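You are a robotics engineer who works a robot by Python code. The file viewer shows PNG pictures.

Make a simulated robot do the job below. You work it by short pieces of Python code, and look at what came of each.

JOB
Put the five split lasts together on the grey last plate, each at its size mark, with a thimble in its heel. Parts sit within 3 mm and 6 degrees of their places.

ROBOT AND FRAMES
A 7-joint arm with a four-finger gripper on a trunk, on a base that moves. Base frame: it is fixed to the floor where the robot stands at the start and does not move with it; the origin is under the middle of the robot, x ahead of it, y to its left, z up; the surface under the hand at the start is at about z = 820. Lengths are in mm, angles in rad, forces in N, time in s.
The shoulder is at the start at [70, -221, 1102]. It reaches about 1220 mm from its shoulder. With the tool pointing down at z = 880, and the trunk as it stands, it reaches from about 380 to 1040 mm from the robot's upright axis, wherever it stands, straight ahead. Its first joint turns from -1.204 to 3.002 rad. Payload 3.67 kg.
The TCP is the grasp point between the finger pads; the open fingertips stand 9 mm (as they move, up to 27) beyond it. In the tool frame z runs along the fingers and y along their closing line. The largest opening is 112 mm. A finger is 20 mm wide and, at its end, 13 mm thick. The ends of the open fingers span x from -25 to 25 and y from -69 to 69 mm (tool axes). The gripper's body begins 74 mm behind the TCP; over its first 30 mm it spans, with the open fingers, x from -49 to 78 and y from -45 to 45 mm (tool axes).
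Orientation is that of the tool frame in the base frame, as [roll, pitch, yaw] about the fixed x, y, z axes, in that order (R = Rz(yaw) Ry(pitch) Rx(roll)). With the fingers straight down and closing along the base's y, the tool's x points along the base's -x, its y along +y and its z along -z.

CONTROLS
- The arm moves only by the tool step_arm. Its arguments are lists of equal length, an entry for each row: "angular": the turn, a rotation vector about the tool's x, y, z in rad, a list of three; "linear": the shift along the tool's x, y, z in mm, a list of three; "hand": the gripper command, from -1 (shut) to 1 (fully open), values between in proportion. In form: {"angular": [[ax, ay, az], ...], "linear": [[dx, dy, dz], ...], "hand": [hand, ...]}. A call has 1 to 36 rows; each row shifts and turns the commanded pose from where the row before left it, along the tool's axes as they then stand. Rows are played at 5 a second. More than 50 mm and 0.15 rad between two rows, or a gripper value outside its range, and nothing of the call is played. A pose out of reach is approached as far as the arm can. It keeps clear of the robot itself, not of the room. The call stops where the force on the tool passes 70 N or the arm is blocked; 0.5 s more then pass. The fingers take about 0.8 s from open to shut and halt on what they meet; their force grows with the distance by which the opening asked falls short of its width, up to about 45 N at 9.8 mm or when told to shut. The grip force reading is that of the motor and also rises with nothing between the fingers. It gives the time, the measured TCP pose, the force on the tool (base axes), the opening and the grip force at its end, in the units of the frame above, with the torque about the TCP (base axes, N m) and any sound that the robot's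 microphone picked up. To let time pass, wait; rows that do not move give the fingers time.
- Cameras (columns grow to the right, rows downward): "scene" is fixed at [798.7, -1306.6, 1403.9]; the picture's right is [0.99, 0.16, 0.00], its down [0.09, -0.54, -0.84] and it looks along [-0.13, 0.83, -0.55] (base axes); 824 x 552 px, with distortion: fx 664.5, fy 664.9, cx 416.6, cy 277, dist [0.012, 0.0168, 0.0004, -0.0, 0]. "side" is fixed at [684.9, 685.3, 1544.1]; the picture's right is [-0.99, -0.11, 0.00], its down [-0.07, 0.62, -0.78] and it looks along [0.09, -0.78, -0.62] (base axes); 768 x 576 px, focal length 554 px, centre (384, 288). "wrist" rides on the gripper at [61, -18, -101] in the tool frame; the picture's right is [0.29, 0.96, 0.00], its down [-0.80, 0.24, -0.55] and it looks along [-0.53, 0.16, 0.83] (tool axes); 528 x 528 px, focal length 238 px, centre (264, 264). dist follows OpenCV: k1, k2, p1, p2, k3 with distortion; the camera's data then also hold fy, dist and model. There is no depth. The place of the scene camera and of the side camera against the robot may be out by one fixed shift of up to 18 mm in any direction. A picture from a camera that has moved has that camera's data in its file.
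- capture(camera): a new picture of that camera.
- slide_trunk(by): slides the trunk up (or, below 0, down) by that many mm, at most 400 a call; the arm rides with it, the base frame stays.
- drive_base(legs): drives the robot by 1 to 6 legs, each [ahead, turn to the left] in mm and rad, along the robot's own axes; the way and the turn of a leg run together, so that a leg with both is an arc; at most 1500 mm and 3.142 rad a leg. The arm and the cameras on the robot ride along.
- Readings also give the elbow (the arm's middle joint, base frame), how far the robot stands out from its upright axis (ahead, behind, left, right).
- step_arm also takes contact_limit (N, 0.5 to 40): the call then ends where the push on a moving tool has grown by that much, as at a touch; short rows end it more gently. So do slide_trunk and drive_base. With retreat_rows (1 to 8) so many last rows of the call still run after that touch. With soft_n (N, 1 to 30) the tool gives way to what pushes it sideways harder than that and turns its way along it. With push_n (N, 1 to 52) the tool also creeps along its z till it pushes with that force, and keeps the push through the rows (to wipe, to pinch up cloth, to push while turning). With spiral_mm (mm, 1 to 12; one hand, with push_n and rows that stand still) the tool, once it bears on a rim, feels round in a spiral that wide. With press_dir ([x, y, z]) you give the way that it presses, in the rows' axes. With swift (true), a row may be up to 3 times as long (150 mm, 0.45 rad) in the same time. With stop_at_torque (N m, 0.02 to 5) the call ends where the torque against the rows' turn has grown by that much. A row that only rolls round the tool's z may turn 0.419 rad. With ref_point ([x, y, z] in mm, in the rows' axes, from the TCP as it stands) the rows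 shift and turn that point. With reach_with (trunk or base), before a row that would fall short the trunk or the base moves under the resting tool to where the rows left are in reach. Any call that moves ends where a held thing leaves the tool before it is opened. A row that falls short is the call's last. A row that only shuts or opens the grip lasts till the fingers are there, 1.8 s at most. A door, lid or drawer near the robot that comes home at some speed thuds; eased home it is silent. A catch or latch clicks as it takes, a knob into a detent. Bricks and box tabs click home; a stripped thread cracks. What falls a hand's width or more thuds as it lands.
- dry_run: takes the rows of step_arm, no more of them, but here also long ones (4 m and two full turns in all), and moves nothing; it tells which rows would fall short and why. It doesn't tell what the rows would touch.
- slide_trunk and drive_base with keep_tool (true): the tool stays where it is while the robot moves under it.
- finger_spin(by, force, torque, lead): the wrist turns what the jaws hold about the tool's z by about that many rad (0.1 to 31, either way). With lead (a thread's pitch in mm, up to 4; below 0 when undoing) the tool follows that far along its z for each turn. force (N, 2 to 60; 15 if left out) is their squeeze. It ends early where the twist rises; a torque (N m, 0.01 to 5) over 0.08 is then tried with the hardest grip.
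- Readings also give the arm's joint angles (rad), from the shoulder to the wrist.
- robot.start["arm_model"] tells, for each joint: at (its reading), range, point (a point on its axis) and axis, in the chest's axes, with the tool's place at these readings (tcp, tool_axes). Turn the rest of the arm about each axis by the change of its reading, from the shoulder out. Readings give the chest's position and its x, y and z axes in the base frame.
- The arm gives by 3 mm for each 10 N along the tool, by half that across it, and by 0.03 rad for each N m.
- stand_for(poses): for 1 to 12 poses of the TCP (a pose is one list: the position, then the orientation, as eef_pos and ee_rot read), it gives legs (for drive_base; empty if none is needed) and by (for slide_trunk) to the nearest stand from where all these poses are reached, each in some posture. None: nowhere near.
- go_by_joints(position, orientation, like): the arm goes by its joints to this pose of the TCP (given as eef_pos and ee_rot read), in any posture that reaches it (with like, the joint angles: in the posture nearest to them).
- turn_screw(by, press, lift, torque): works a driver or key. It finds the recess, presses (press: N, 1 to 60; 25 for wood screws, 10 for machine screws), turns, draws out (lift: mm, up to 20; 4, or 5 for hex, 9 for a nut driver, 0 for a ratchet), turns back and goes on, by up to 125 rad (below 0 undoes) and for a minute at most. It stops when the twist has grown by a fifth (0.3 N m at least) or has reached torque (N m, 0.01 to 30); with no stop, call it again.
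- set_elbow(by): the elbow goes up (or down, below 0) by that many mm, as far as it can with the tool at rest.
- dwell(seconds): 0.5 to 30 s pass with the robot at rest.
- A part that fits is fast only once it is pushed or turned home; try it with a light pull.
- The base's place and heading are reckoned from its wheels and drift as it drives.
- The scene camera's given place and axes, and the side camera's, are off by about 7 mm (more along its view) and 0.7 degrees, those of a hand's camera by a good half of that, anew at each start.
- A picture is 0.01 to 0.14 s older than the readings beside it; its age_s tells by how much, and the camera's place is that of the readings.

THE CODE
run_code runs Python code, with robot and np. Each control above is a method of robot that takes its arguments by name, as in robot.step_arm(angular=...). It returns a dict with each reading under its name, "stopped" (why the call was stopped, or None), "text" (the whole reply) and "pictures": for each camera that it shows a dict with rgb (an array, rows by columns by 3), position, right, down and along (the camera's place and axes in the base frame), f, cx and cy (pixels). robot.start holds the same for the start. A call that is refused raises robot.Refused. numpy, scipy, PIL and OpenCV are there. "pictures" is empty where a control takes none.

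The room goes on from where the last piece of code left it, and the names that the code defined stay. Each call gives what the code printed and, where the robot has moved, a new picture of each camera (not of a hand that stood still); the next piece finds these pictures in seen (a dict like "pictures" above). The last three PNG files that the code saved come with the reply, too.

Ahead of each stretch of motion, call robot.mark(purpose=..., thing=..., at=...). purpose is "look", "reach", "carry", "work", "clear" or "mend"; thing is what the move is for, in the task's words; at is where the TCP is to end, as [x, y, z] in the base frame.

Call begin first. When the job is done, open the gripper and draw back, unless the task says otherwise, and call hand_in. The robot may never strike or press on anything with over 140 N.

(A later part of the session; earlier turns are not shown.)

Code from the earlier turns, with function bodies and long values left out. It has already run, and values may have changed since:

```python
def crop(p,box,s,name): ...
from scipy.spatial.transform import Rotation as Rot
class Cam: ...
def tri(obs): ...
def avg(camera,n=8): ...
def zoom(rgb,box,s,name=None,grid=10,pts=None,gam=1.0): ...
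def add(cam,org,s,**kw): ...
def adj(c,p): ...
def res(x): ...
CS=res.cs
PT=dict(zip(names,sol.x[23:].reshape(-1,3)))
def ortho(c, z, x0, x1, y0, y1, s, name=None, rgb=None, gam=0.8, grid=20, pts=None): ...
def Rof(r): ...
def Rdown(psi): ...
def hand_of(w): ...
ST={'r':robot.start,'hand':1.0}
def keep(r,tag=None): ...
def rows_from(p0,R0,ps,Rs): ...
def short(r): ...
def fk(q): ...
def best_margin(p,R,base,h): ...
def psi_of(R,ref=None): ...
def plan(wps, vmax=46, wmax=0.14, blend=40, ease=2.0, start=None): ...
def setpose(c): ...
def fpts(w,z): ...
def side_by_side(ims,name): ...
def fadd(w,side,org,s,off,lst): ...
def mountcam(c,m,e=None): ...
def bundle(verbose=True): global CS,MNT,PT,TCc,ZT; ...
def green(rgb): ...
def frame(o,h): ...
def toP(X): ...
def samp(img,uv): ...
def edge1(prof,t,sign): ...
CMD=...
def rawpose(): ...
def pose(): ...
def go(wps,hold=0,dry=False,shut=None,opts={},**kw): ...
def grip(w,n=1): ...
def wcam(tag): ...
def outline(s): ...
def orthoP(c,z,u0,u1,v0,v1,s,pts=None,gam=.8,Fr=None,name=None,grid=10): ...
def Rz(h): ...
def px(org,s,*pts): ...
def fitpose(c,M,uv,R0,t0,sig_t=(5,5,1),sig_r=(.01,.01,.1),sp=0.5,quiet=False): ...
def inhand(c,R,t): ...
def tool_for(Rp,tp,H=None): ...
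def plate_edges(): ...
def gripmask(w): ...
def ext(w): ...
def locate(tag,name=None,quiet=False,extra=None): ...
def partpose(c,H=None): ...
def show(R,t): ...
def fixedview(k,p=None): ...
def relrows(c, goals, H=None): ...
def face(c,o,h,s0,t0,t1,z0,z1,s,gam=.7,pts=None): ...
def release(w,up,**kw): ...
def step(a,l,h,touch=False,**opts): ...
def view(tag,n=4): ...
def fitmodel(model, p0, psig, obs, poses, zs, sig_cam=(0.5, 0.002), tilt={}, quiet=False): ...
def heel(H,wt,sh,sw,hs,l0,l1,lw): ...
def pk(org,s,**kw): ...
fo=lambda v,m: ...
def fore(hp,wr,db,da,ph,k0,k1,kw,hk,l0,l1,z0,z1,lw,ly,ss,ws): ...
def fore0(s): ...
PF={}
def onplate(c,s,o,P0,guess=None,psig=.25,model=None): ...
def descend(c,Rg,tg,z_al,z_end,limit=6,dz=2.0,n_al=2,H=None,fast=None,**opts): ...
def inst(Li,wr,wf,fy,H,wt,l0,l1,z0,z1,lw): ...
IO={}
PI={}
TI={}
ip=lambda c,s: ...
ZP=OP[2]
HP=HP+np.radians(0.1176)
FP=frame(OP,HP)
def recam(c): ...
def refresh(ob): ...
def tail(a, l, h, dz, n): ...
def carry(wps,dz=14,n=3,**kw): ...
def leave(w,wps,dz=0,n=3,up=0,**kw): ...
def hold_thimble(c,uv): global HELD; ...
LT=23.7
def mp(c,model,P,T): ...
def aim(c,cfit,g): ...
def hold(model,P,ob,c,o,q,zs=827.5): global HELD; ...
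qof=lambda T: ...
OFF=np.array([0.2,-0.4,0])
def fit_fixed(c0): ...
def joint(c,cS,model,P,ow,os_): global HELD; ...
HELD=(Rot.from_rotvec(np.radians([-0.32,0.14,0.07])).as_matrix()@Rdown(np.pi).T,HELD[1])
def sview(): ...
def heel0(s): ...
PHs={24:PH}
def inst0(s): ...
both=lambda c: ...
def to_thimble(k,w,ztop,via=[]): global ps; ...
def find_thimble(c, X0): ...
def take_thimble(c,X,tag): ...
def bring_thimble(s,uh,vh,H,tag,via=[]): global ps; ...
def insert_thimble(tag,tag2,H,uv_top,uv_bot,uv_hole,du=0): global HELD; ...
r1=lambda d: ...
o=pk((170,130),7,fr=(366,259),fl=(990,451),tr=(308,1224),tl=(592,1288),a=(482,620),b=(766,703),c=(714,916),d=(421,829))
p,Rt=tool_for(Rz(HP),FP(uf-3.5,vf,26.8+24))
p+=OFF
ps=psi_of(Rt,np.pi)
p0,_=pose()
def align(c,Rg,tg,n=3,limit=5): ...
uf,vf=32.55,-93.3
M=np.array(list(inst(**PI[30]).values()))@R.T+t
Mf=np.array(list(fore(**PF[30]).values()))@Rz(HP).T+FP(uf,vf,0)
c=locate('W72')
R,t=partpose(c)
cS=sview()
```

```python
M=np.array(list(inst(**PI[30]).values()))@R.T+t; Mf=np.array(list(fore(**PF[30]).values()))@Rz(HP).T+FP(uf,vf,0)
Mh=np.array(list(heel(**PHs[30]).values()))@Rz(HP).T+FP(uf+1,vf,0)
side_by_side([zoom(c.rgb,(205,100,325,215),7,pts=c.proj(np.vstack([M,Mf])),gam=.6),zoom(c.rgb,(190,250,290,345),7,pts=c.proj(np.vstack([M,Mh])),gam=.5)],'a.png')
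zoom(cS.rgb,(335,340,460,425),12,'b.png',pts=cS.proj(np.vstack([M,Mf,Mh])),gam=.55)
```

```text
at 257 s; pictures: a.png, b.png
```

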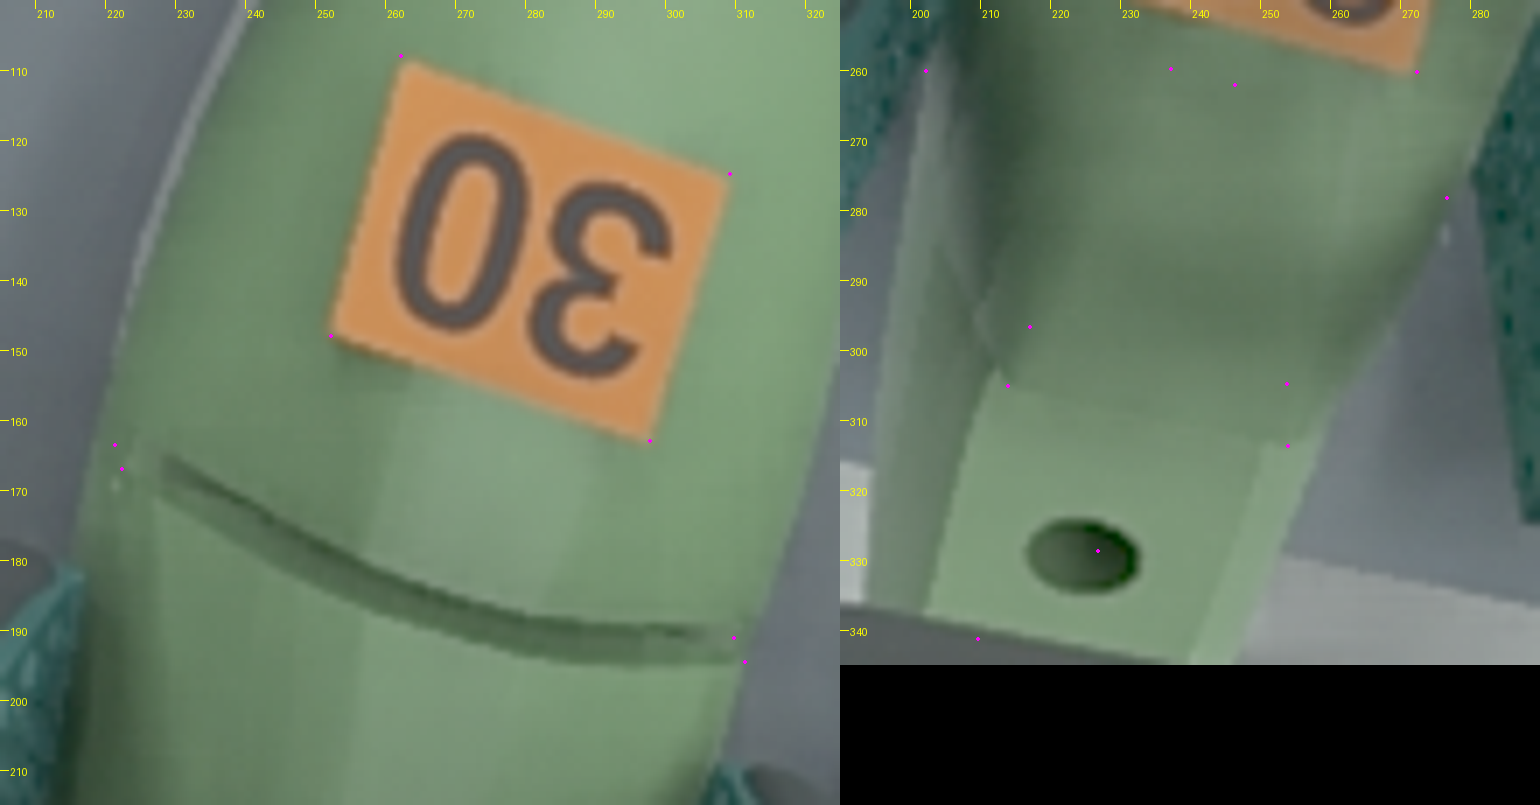

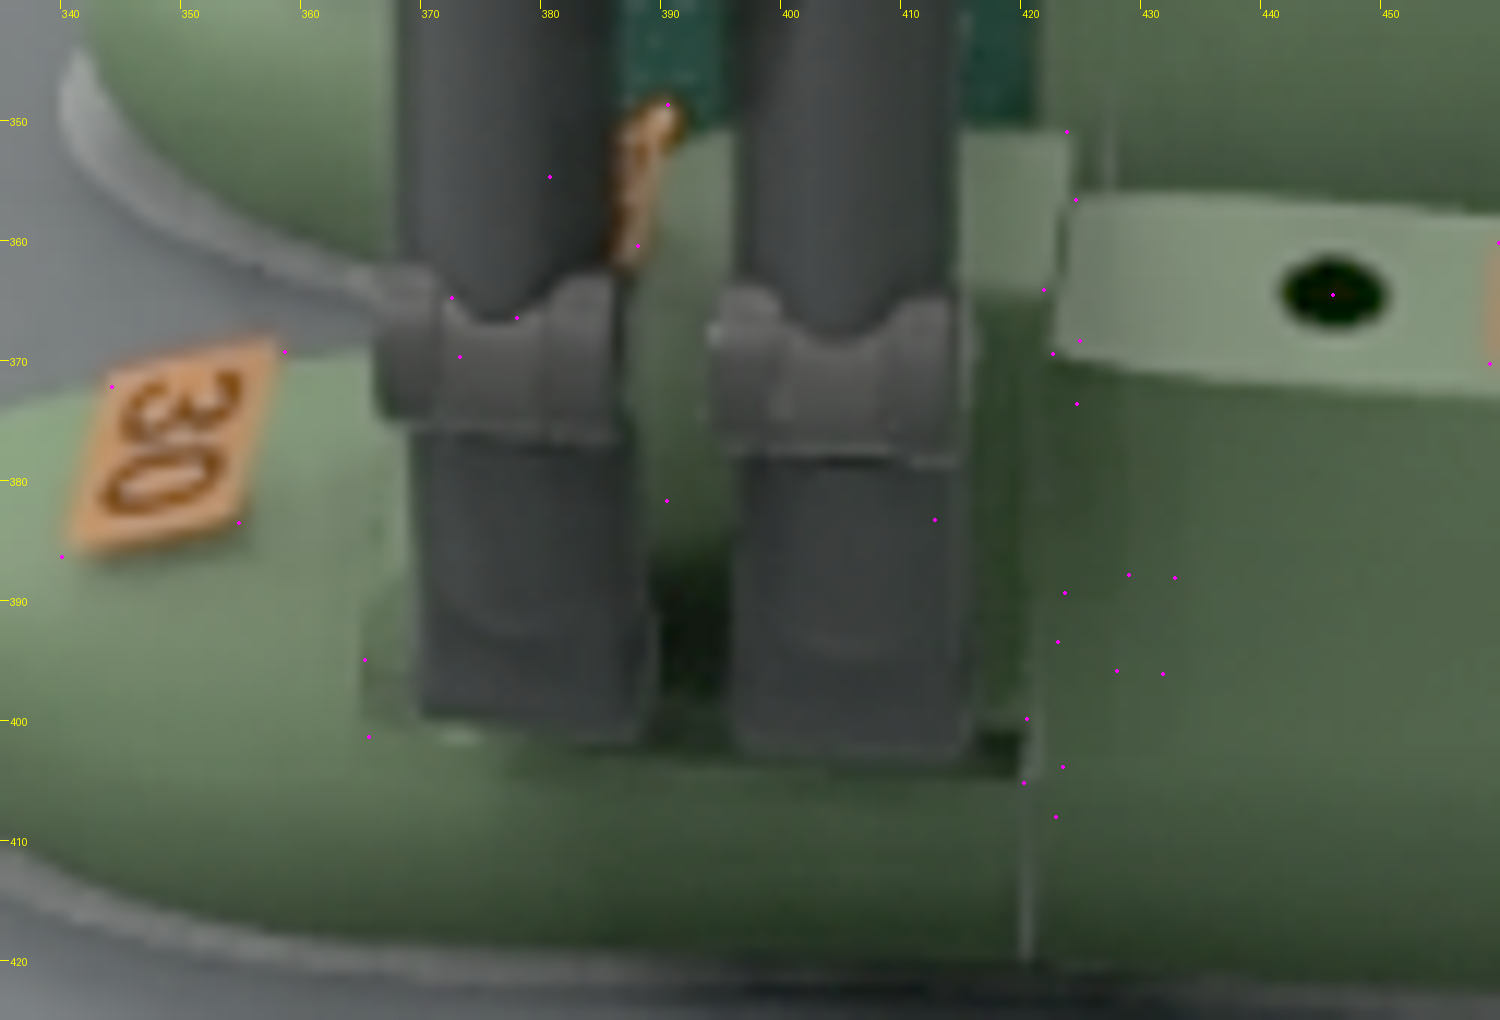

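```python
p0,R0=pose(); dd=Rz(HP)@[0,-.2,0]
P_=[p0+dd+[0,0,z] for z in (-1,-2,-3.2,-4.8,-6.5,-8.2,-10,-12)]
a,l=rows_from(p0,R0,np.array(P_),[R0]*len(P_))
r=step(a,l,[ST['hand']]*len(a),touch=True,contact_limit=8); print('height over seat %.1f'%(r['pm'][2]-ST['ztop']))
view('W73'); c=locate('W73'); R,t=partpose(c); show(R,t); cS=sview()
side_by_side([zoom(c.rgb,(180,100,340,345),3.5,gam=.7),zoom(cS.rgb,(335,335,465,430),8,gam=.7)],'a.png')
```

```text
8 rows; meas-cmd [-0.68  0.1   4.82] [ 0.26 -1.73  0.7 ] cmd [ 694.63 -746.75  892.76] psi 183.26
t 259.1 pos [694.3, -745.9, 892.9] psi -176.81 z [ 7. -4.] F [-1.6, -1.9, 2.2] M [0.04, 0.07, -0.01] w 53.0 gf 21.8 stop stopped in row 8: the force on the tool changed by as much as was asked; the commanded pose now lies on the row's line, as far along as the tool got
    joint angles: [2.669, 0.641, -1.121, 1.669, 0.274, -0.724, -1.171] | joints allow a turn about the tool's z of: [4.712, -2.269] | stopped in row 8: the force on the tool changed by as much as was asked; the commanded pose now lies on the row's line, as far along as the tool got
height over seat 2.1
locate W73 n 85 shift [ 1.04 -0.28 -0.12] rot [ 0.35 -0.99  2.03] mad 0.12
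part at plate uv [ 32.72 -93.45] z 28.57 rot deg [ 0.04 -0.21  0.1 ]
at 259 s; pictures: scene, wrist, side, a.png
```

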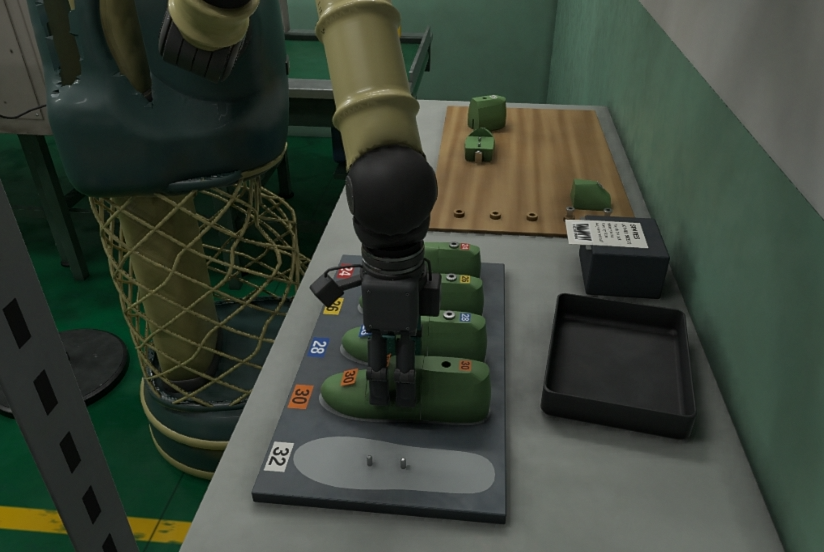

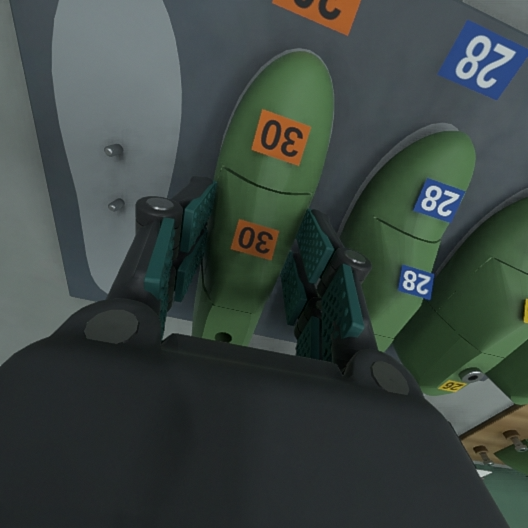

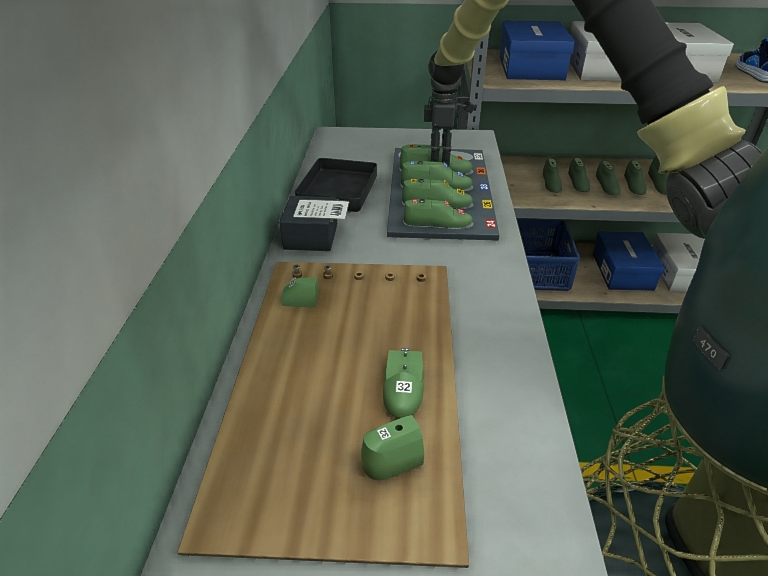

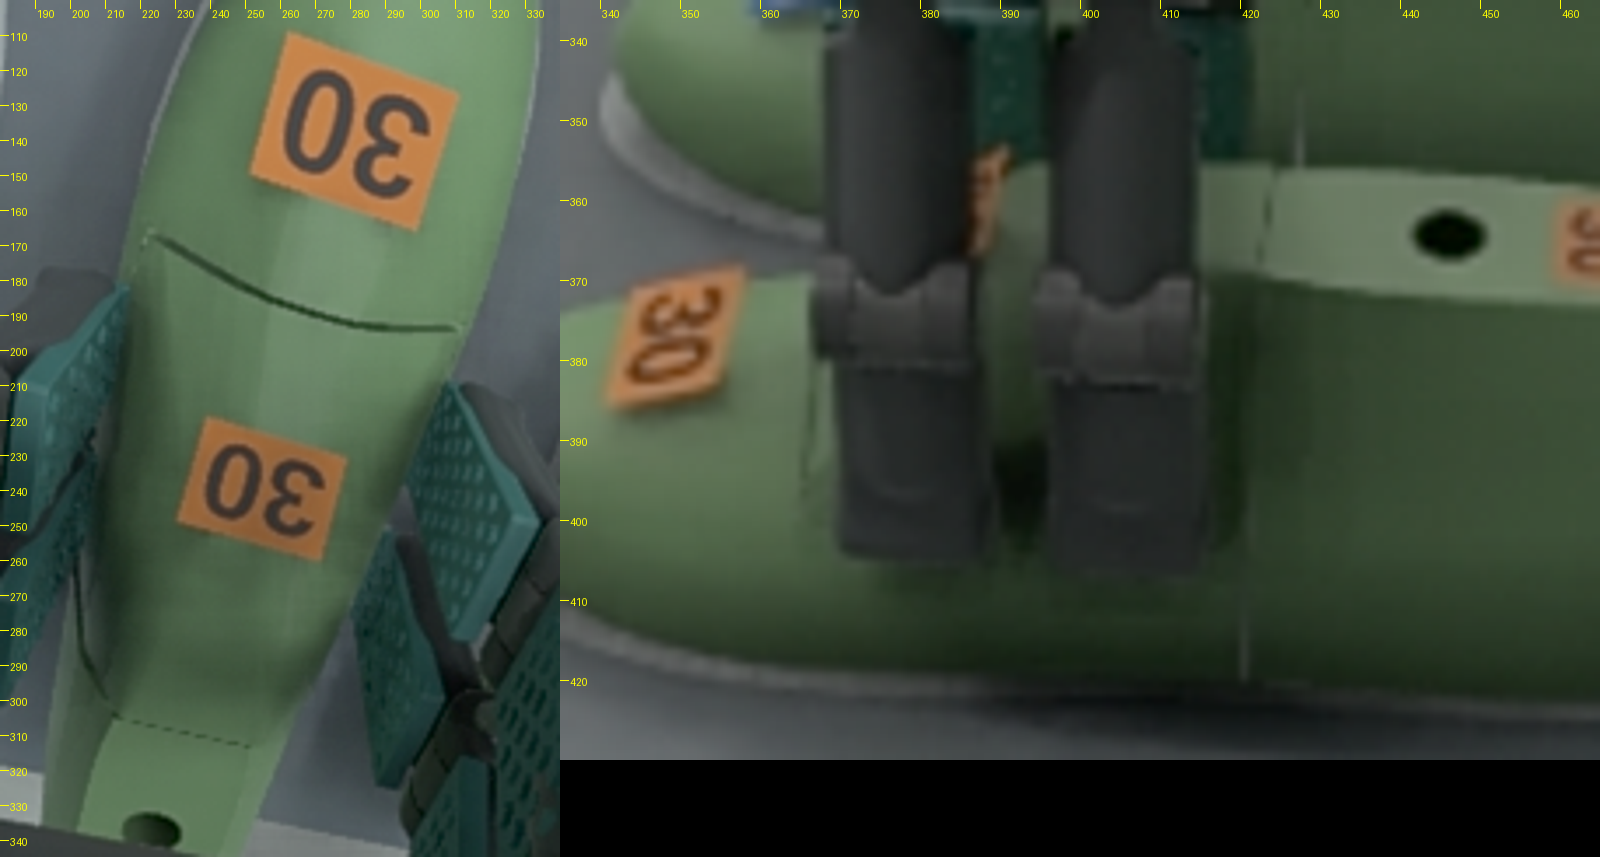

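```python
r=to_thimble('t4',65,965)
view('W74'); c=wcam('W74'); X=find_thimble(c,PT['t4']); print(X,X-PT['t4'])
zoom(c.rgb,(200,150,320,270),8,'a.png',pts=c.proj(X),gam=.7)
cS=sview(); zoom(cS.rgb,(310,340,510,435),7,'b.png',gam=.7)
```

```text
20 rows; meas-cmd [ 3.7  -0.57 -3.25] [-5.76  3.3  -1.06] cmd [ 928.25 -237.5   883.4 ] psi 183.19
t 264.4 pos [929.7, -237.4, 884.1] psi -176.87 z [-4. -5.] F [-0.8, -0.1, -0.4] M [0.03, 0.0, 0.0] w 27.8 gf 0.0 stop None
    joint angles: [2.337, -0.009, -0.543, 1.778, 0.59, -0.731, -0.607] | joints allow a turn about the tool's z of: [4.014, -3.665]
[ 910.31 -238.69  851.05] [ 0.  -0.8  0. ]
at 264 s; pictures: scene, wrist, side, a.png, b.png
```

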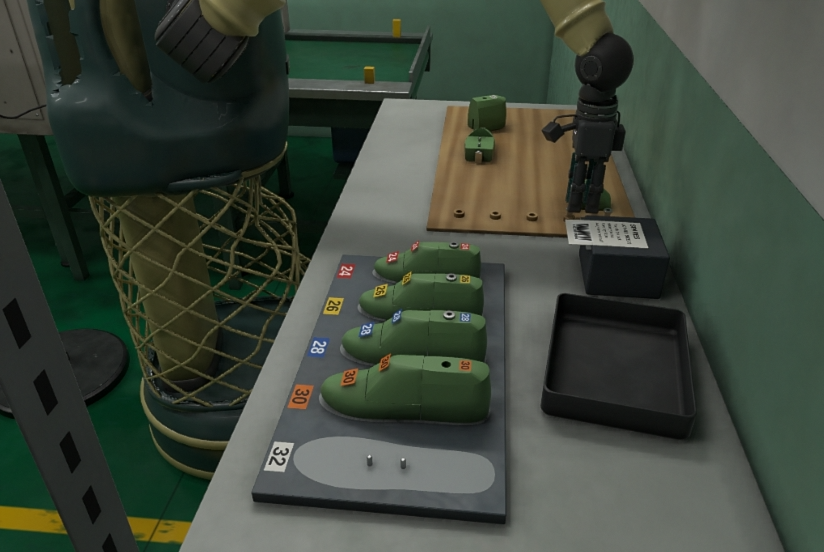

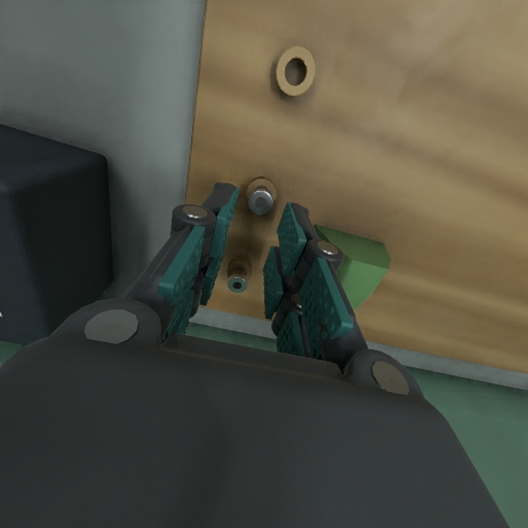

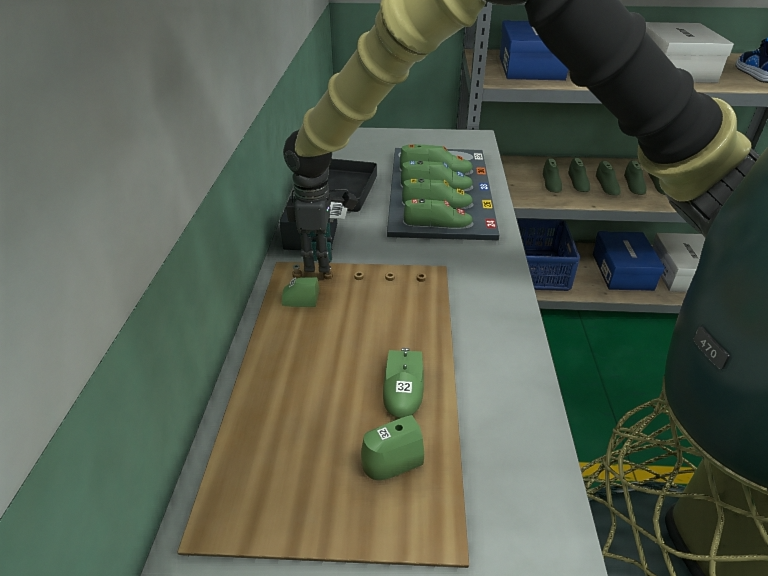

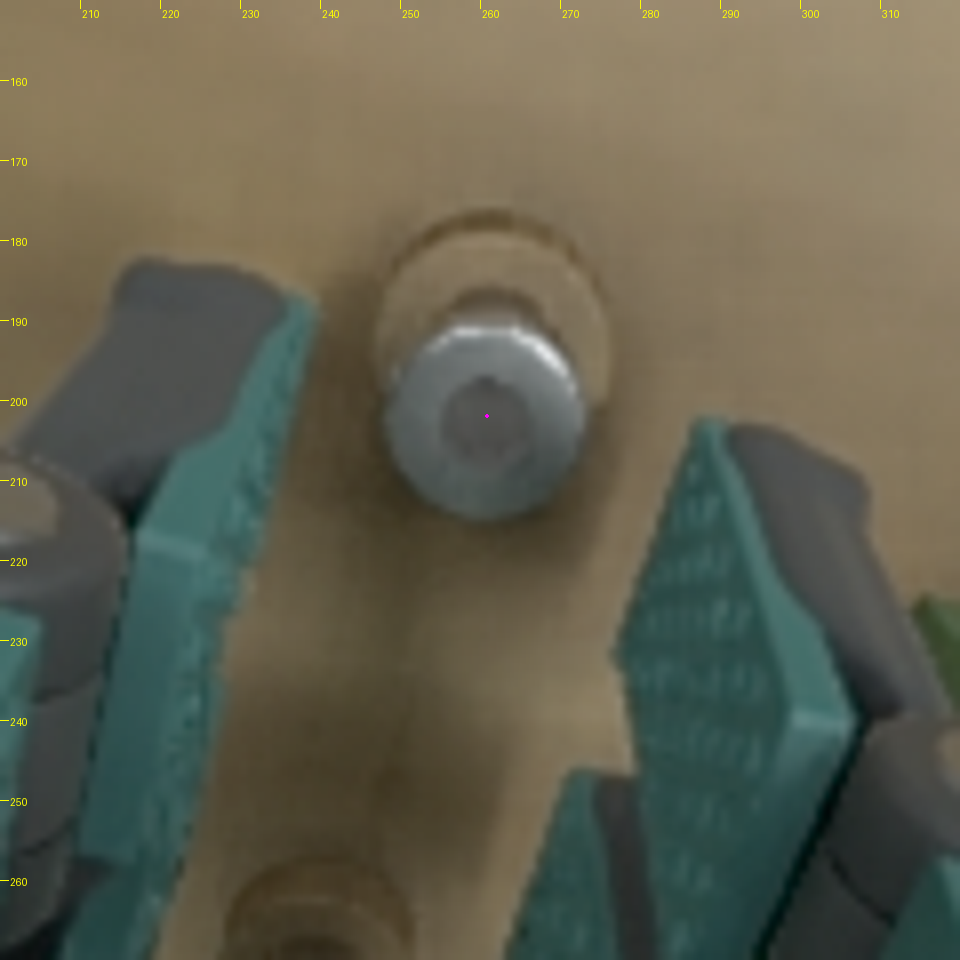

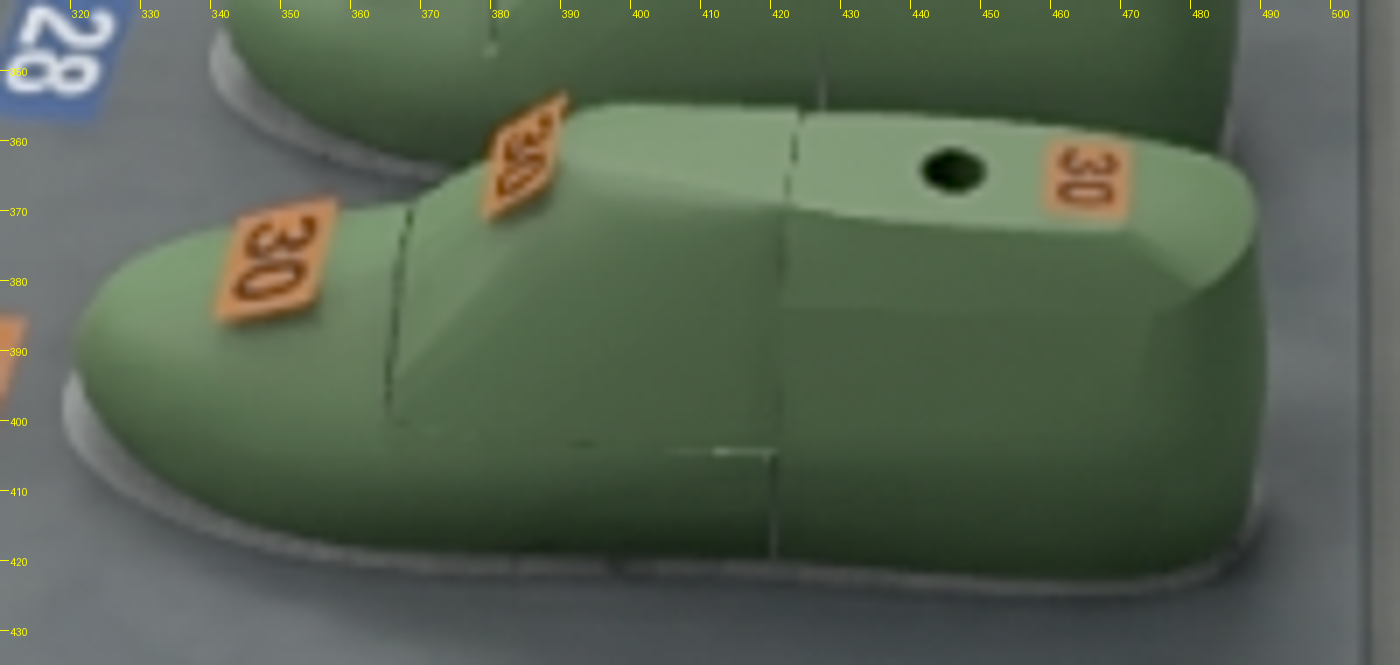

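```python
CMD['p']=CMD['p']-0.4*np.array([3.7,-.57,-3.25])
g=X-Rdown(ps)@[15,0,0]
r=go([(g[0],g[1],880,ps,25,3),(g[0],g[1],873.5,ps,24)],vmax=6,ease=1,shut=9)
view('W75'); c=wcam('W75'); zoom(c.rgb,(230,185,290,245),12,'b.png',pts=[[258.7,213]],gam=.7)
```

```text
4 rows; meas-cmd [ 2.34 -1.16 -1.92] [-5.22  3.1  -1.7 ] cmd [ 927.16 -238.77  871.96] psi 183.18
t 265.7 pos [927.3, -238.9, 871.4] psi -176.87 z [-4. -5.] F [0.1, 0.3, 0.9] M [0.02, 0.0, -0.01] w 15.3 gf 20.0 stop None
    joint angles: [2.327, 0.002, -0.536, 1.784, 0.593, -0.712, -0.613] | joints allow a turn about the tool's z of: [4.014, -3.665]
at 266 s; pictures: scene, wrist, side, b.png
```

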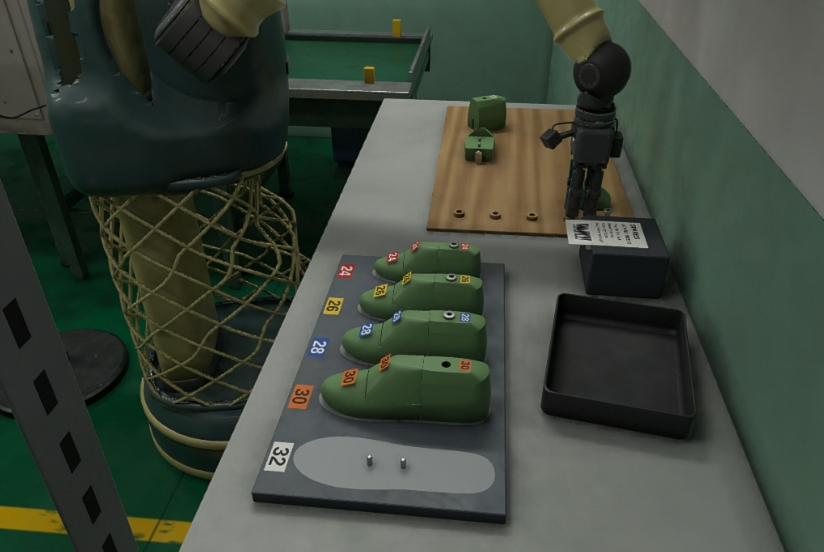

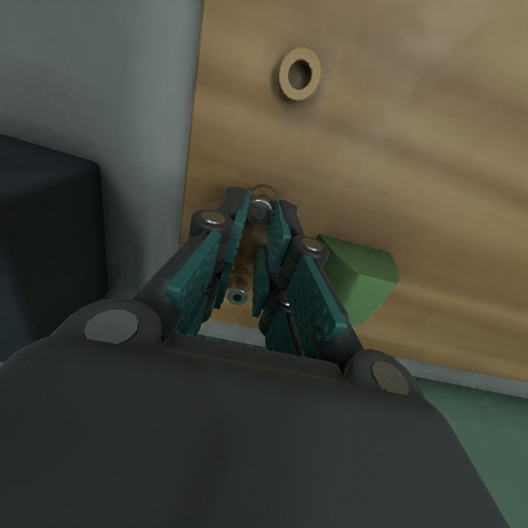

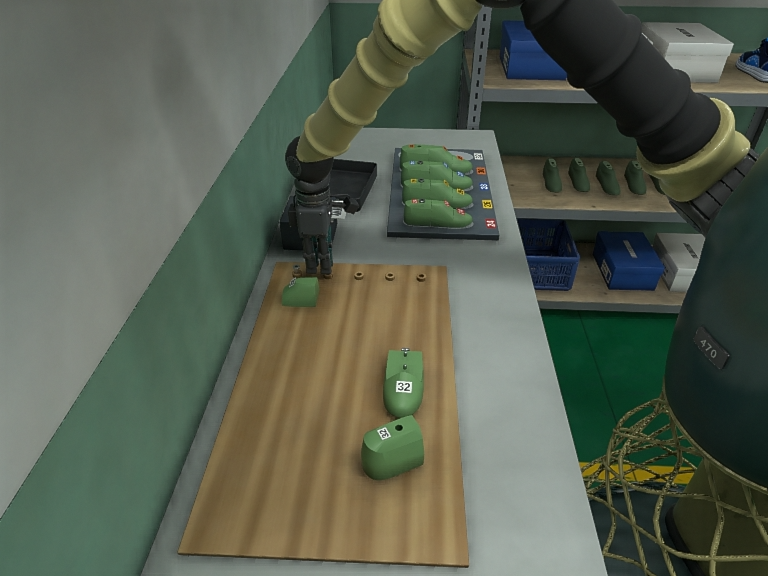

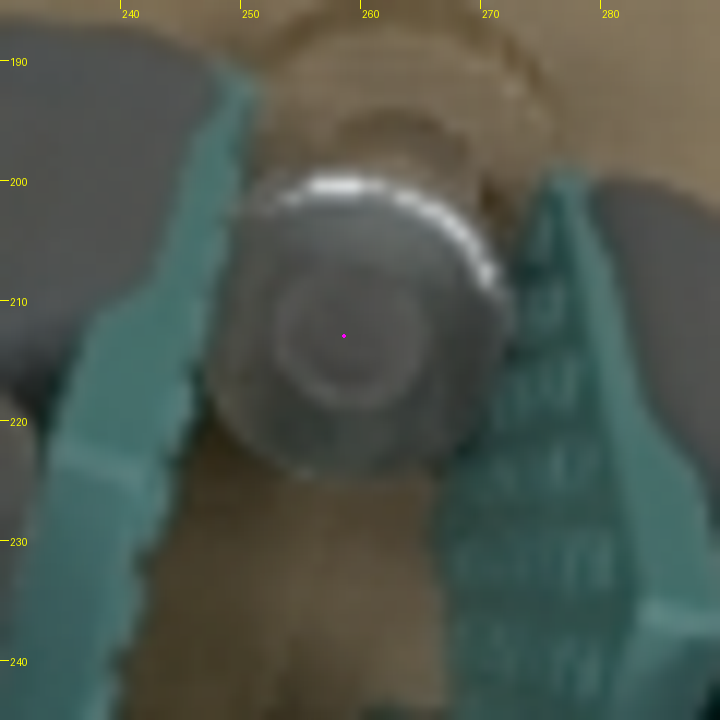

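```python
hold_thimble(c,[259.3,212.6]); ZT=HELD[1][2]
H=66.8; uh,vh=toP(CS['S'].onz(pk((310,340),7,h=(953,171))['h'],ZP+H)); print(uh,vh)
p,Rt=tool_for(Rz(HP),FP(uh-.7,vh+.8,H+LT+8.5)); p+=OFF; ps=psi_of(Rt,np.pi); p0,_=pose()
robot.mark(purpose='carry',thing='thimble for last 30',at=[p[0],p[1],p[2]-25])
r=carry([(p0[0],p0[1],p0[2]+16,ST['psi'],9,2),(p0[0]-6,p0[1],p[2]+10,ST['psi'],9,30),(p[0],p[1],p[2]+18,ps,None,15),(p[0],p[1],p[2],ps,9)],dz=8,n=3,vmax=42)
def thimble_look(tag,uh,vh,H):
    view(tag); c=locate(tag); R,t=partpose(c); show(R,t); cS=sview(); Xs=np.array([t,t-[0,0,LT],FP(uh,vh,H)]); q=cS.proj(Xs[2]).astype(int)
    side_by_side([zoom(c.rgb,(230,165,295,235),12,gam=.7,pts=c.proj(Xs)),zoom(cS.rgb,(q[0]-20,q[1]-28,q[0]+20,q[1]+12),20,gam=.7,pts=cS.proj(Xs))],'a.png'); print('scene: bottom, hole',cS.proj(Xs[1:]),'wrist',c.proj(Xs[1:])); return c
c=thimble_look('W76',uh,vh,H)
```

```text
thimble top in tool [16.34 -0.   20.31]
58.83130981183053 -93.667215419115
20 rows; meas-cmd [-0.17 -2.36 -4.62] [ 2.    3.47 -2.95] cmd [ 768.03 -745.1   950.78] psi 183.15
t 270.8 pos [768.5, -744.3, 950.0] psi -177.04 z [-3.  2.] F [0.3, 0.5, 0.4] M [0.01, -0.01, 0.02] w 15.3 gf 20.2 stop None
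    joint angles: [2.608, 0.59, -1.07, 1.524, 0.279, -0.888, -1.08] | joints allow a turn about the tool's z of: [4.538, -2.269]
locate W76 n 61 shift [ 0.27 -0.02 -1.64] rot [-1.94 -1.11 -0.78] mad 0.12
part at plate uv [ 58.24 -95.62] z 92.77 rot deg [-0.03  0.08 -0.16]
scene: bottom, hole [[445.55 363.99]
 [446.14 364.43]] wrist [[259.89 199.05]
 [262.57 199.62]]
at 271 s; pictures: scene, wrist, side, a.png
```

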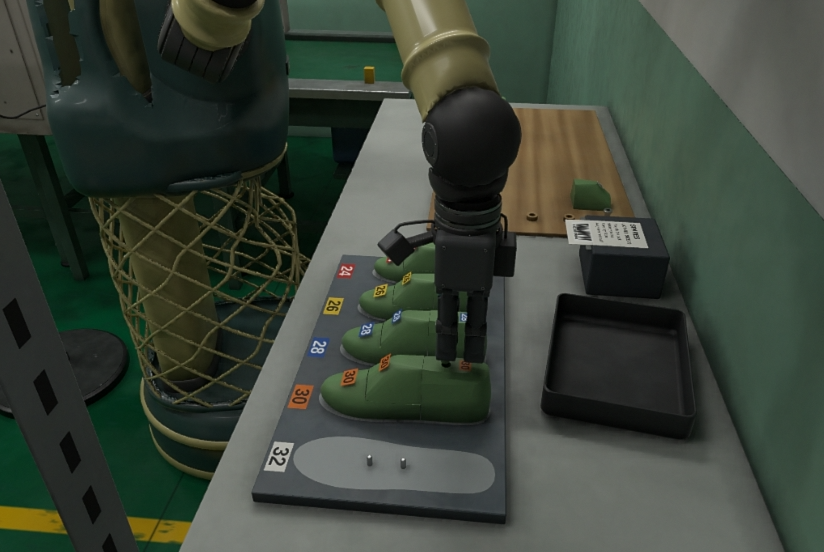

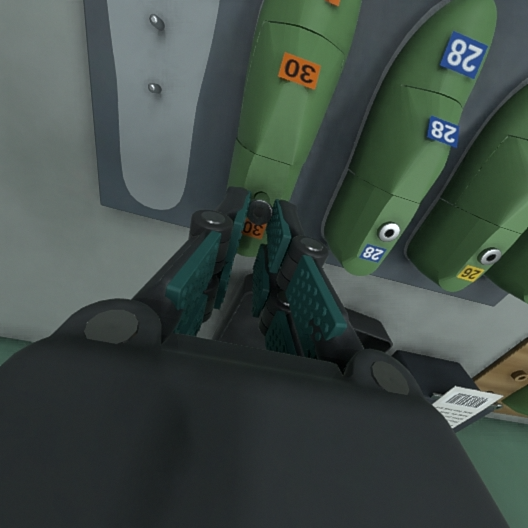

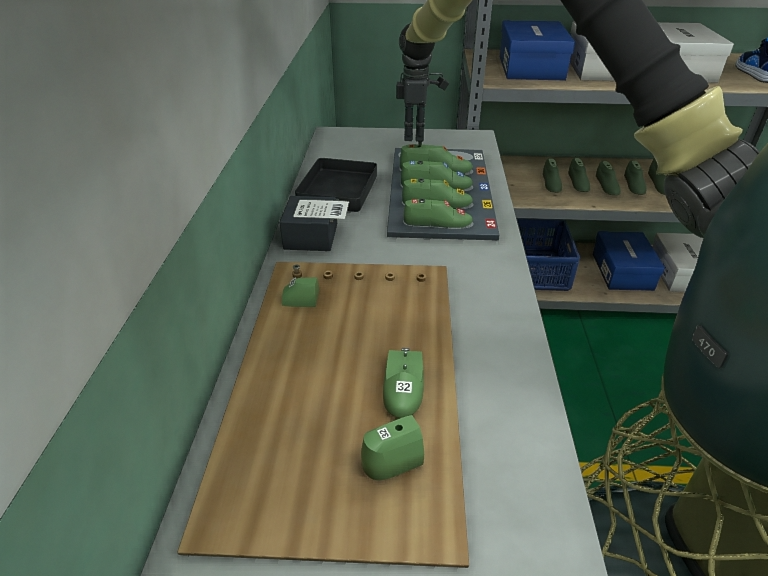

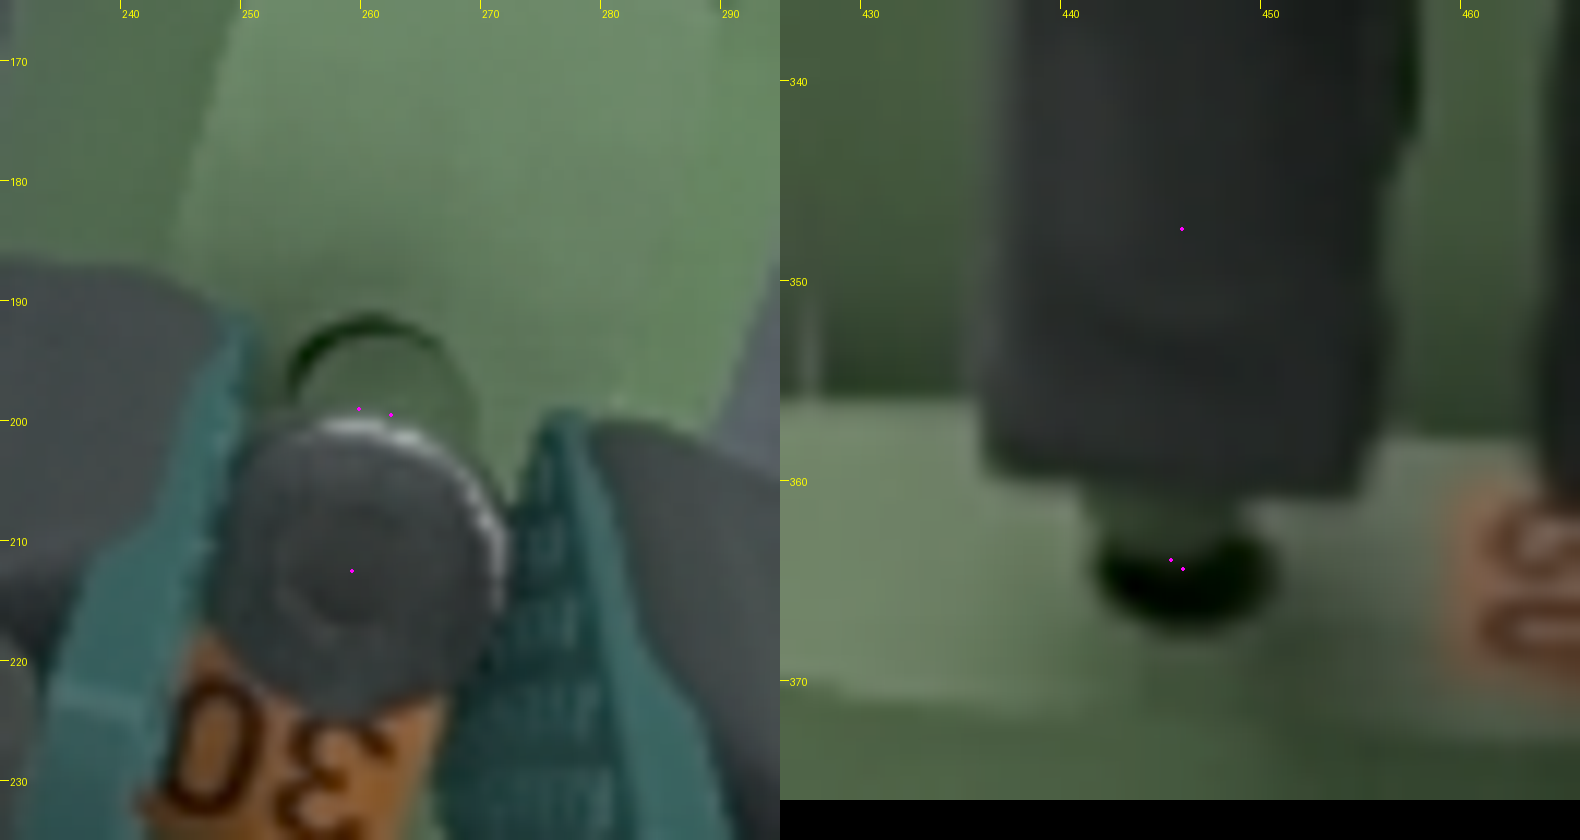

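```python
r=keep(robot.dwell(seconds=0.6)); p2,R2=rawpose(); r['pm']=(p2+np.array(r['eef_pos']))/2; r['Rm']=Rot.from_matrix([R2,Rof(r)]).mean().as_matrix(); print(r['pm'],CMD['p'],r['joint angles'],r['chest position'])
c=thimble_look('W77',uh,vh,H)
```

```text
[ 767.06 -743.    952.79] [ 768.03 -745.1   950.78] [2.611, 0.585, -1.072, 1.529, 0.279, -0.887, -1.08] [113.1, 13.8, 1102.0]
locate W77 n 62 shift [ 0.6  -0.38 -1.24] rot [-1.04 -0.98 -0.64] mad 0.12
part at plate uv [ 57.77 -93.41] z 96.08 rot deg [-0.08  0.04 -0.13]
scene: bottom, hole [[445.34 360.39]
 [446.14 364.43]] wrist [[259.93 199.03]
 [259.25 197.74]]
at 271 s; pictures: scene, wrist, side, a.png
```

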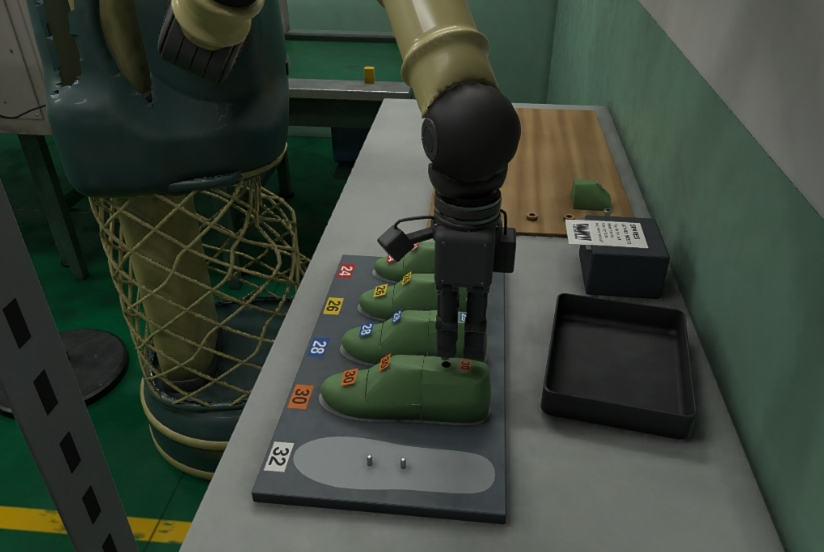

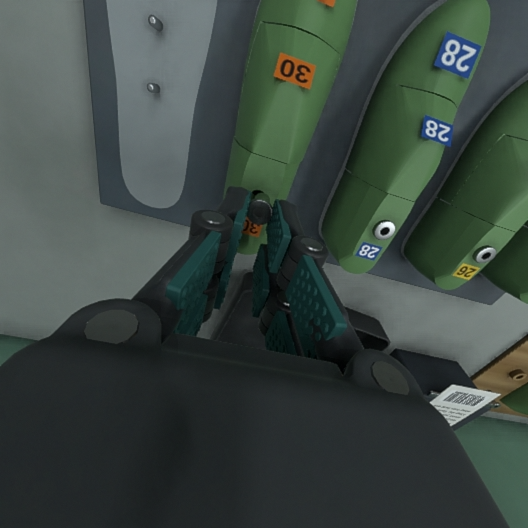

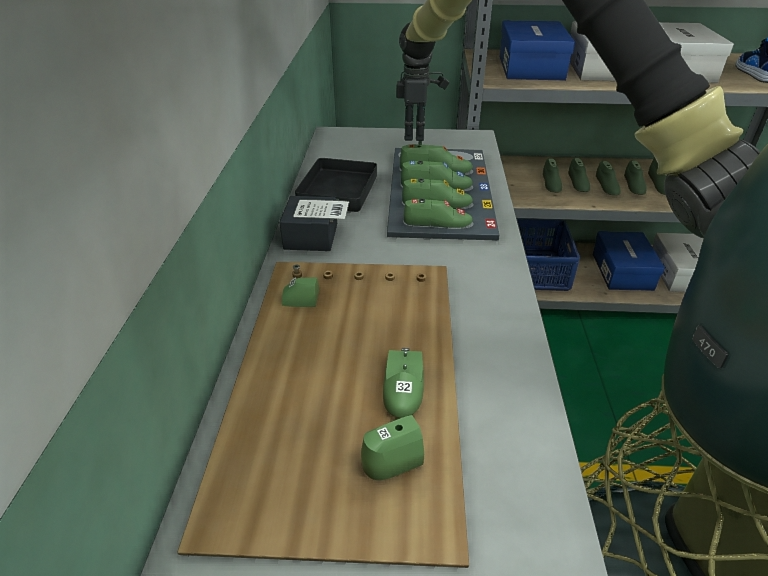

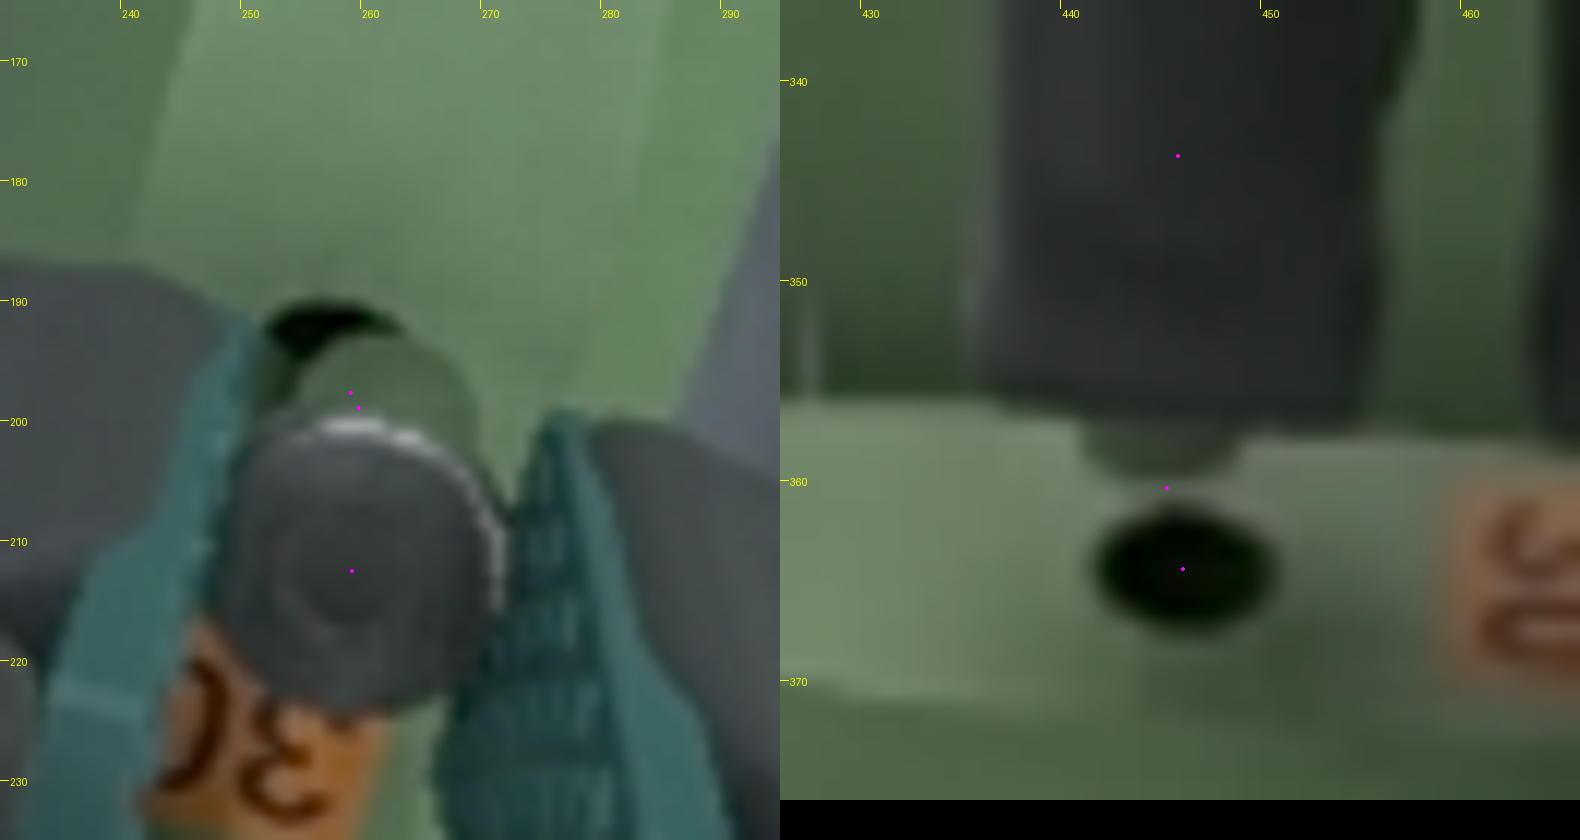

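```python
def insert2(tag,tag2,H,uv_top,uv_bot,uv_hole,du=0,dv=0,k=.7,zend=-2):
    global HELD
    c=wcam(tag); top=c.tp+c.tR@TCc.onz(uv_top,ZT); bot=c.onz(uv_bot,top[2]-LT); hole=c.onz(uv_hole,ZP+H); gap=(bot-hole)[2]
    print('top',toP(top),'bottom',toP(bot),'hole',toP(hole),'gap',gap.round(1))
    ax=(top-bot)/np.linalg.norm(top-bot); rv=np.cross([0,0,1.],ax)*k; Rp=Rot.from_rotvec(rv).as_matrix()@Rz(psi_of(c.tR)-np.pi)
    HELD=(c.tR.T@Rp,c.tR.T@(bot-c.tp)); D=LT-(27.2-ZT)
    tg=hole+Rz(HP)@[du,dv,-D]; za=D+min(3.5,gap-.5)
    r=descend(c,Rz(HP),tg,za,zend,limit=4,n_al=3,fast=(D-4,4,4),dz=1.7)
    c=view(tag2); cS=sview(); q=cS.proj(hole).astype(int); side_by_side([zoom(c.rgb,(225,165,300,240),10,gam=.6),zoom(cS.rgb,(q[0]-20,q[1]-22,q[0]+20,q[1]+18),18,gam=.7)],'a.png'); return r
CMD['p']=ST['r']['pm'].copy()
r=insert2('W77','W78',66.8,[259.3,212.5],[262.3,200.2],[258.2,197.8],du=.3,dv=-.2,zend=-3)
```

```text
top [ 57.12 -93.  ] bottom [ 57.46 -91.28] hole [ 58.84 -93.78] gap 6.8
correction [ 1.83 -2.6  -3.34] [-2.93  0.4   0.09]
16 rows; meas-cmd [-0.49 -0.64  4.3 ] [ 3.14 -1.5  -2.87] cmd [ 768.71 -743.93  930.31] psi 183.11
t 274.7 pos [768.4, -743.9, 930.7] psi -177.04 z [ -6. -49.] F [-0.1, -0.8, -0.2] M [0.01, -0.01, 0.0] w 15.3 gf 20.3 stop stopped in row 14: the force on the tool changed by as much as was asked; the commanded pose now lies on the row's line, as far along as the tool got
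    joint angles: [2.571, 0.592, -1.051, 1.541, 0.274, -0.82, -1.068] | joints allow a turn about the tool's z of: [4.538, -2.443] | stopped in row 14: the force on the tool changed by as much as was asked; the commanded pose now lies on the row's line, as far along as the tool got
height over seat by readings 1.2
at 275 s; pictures: scene, wrist, side, a.png
```

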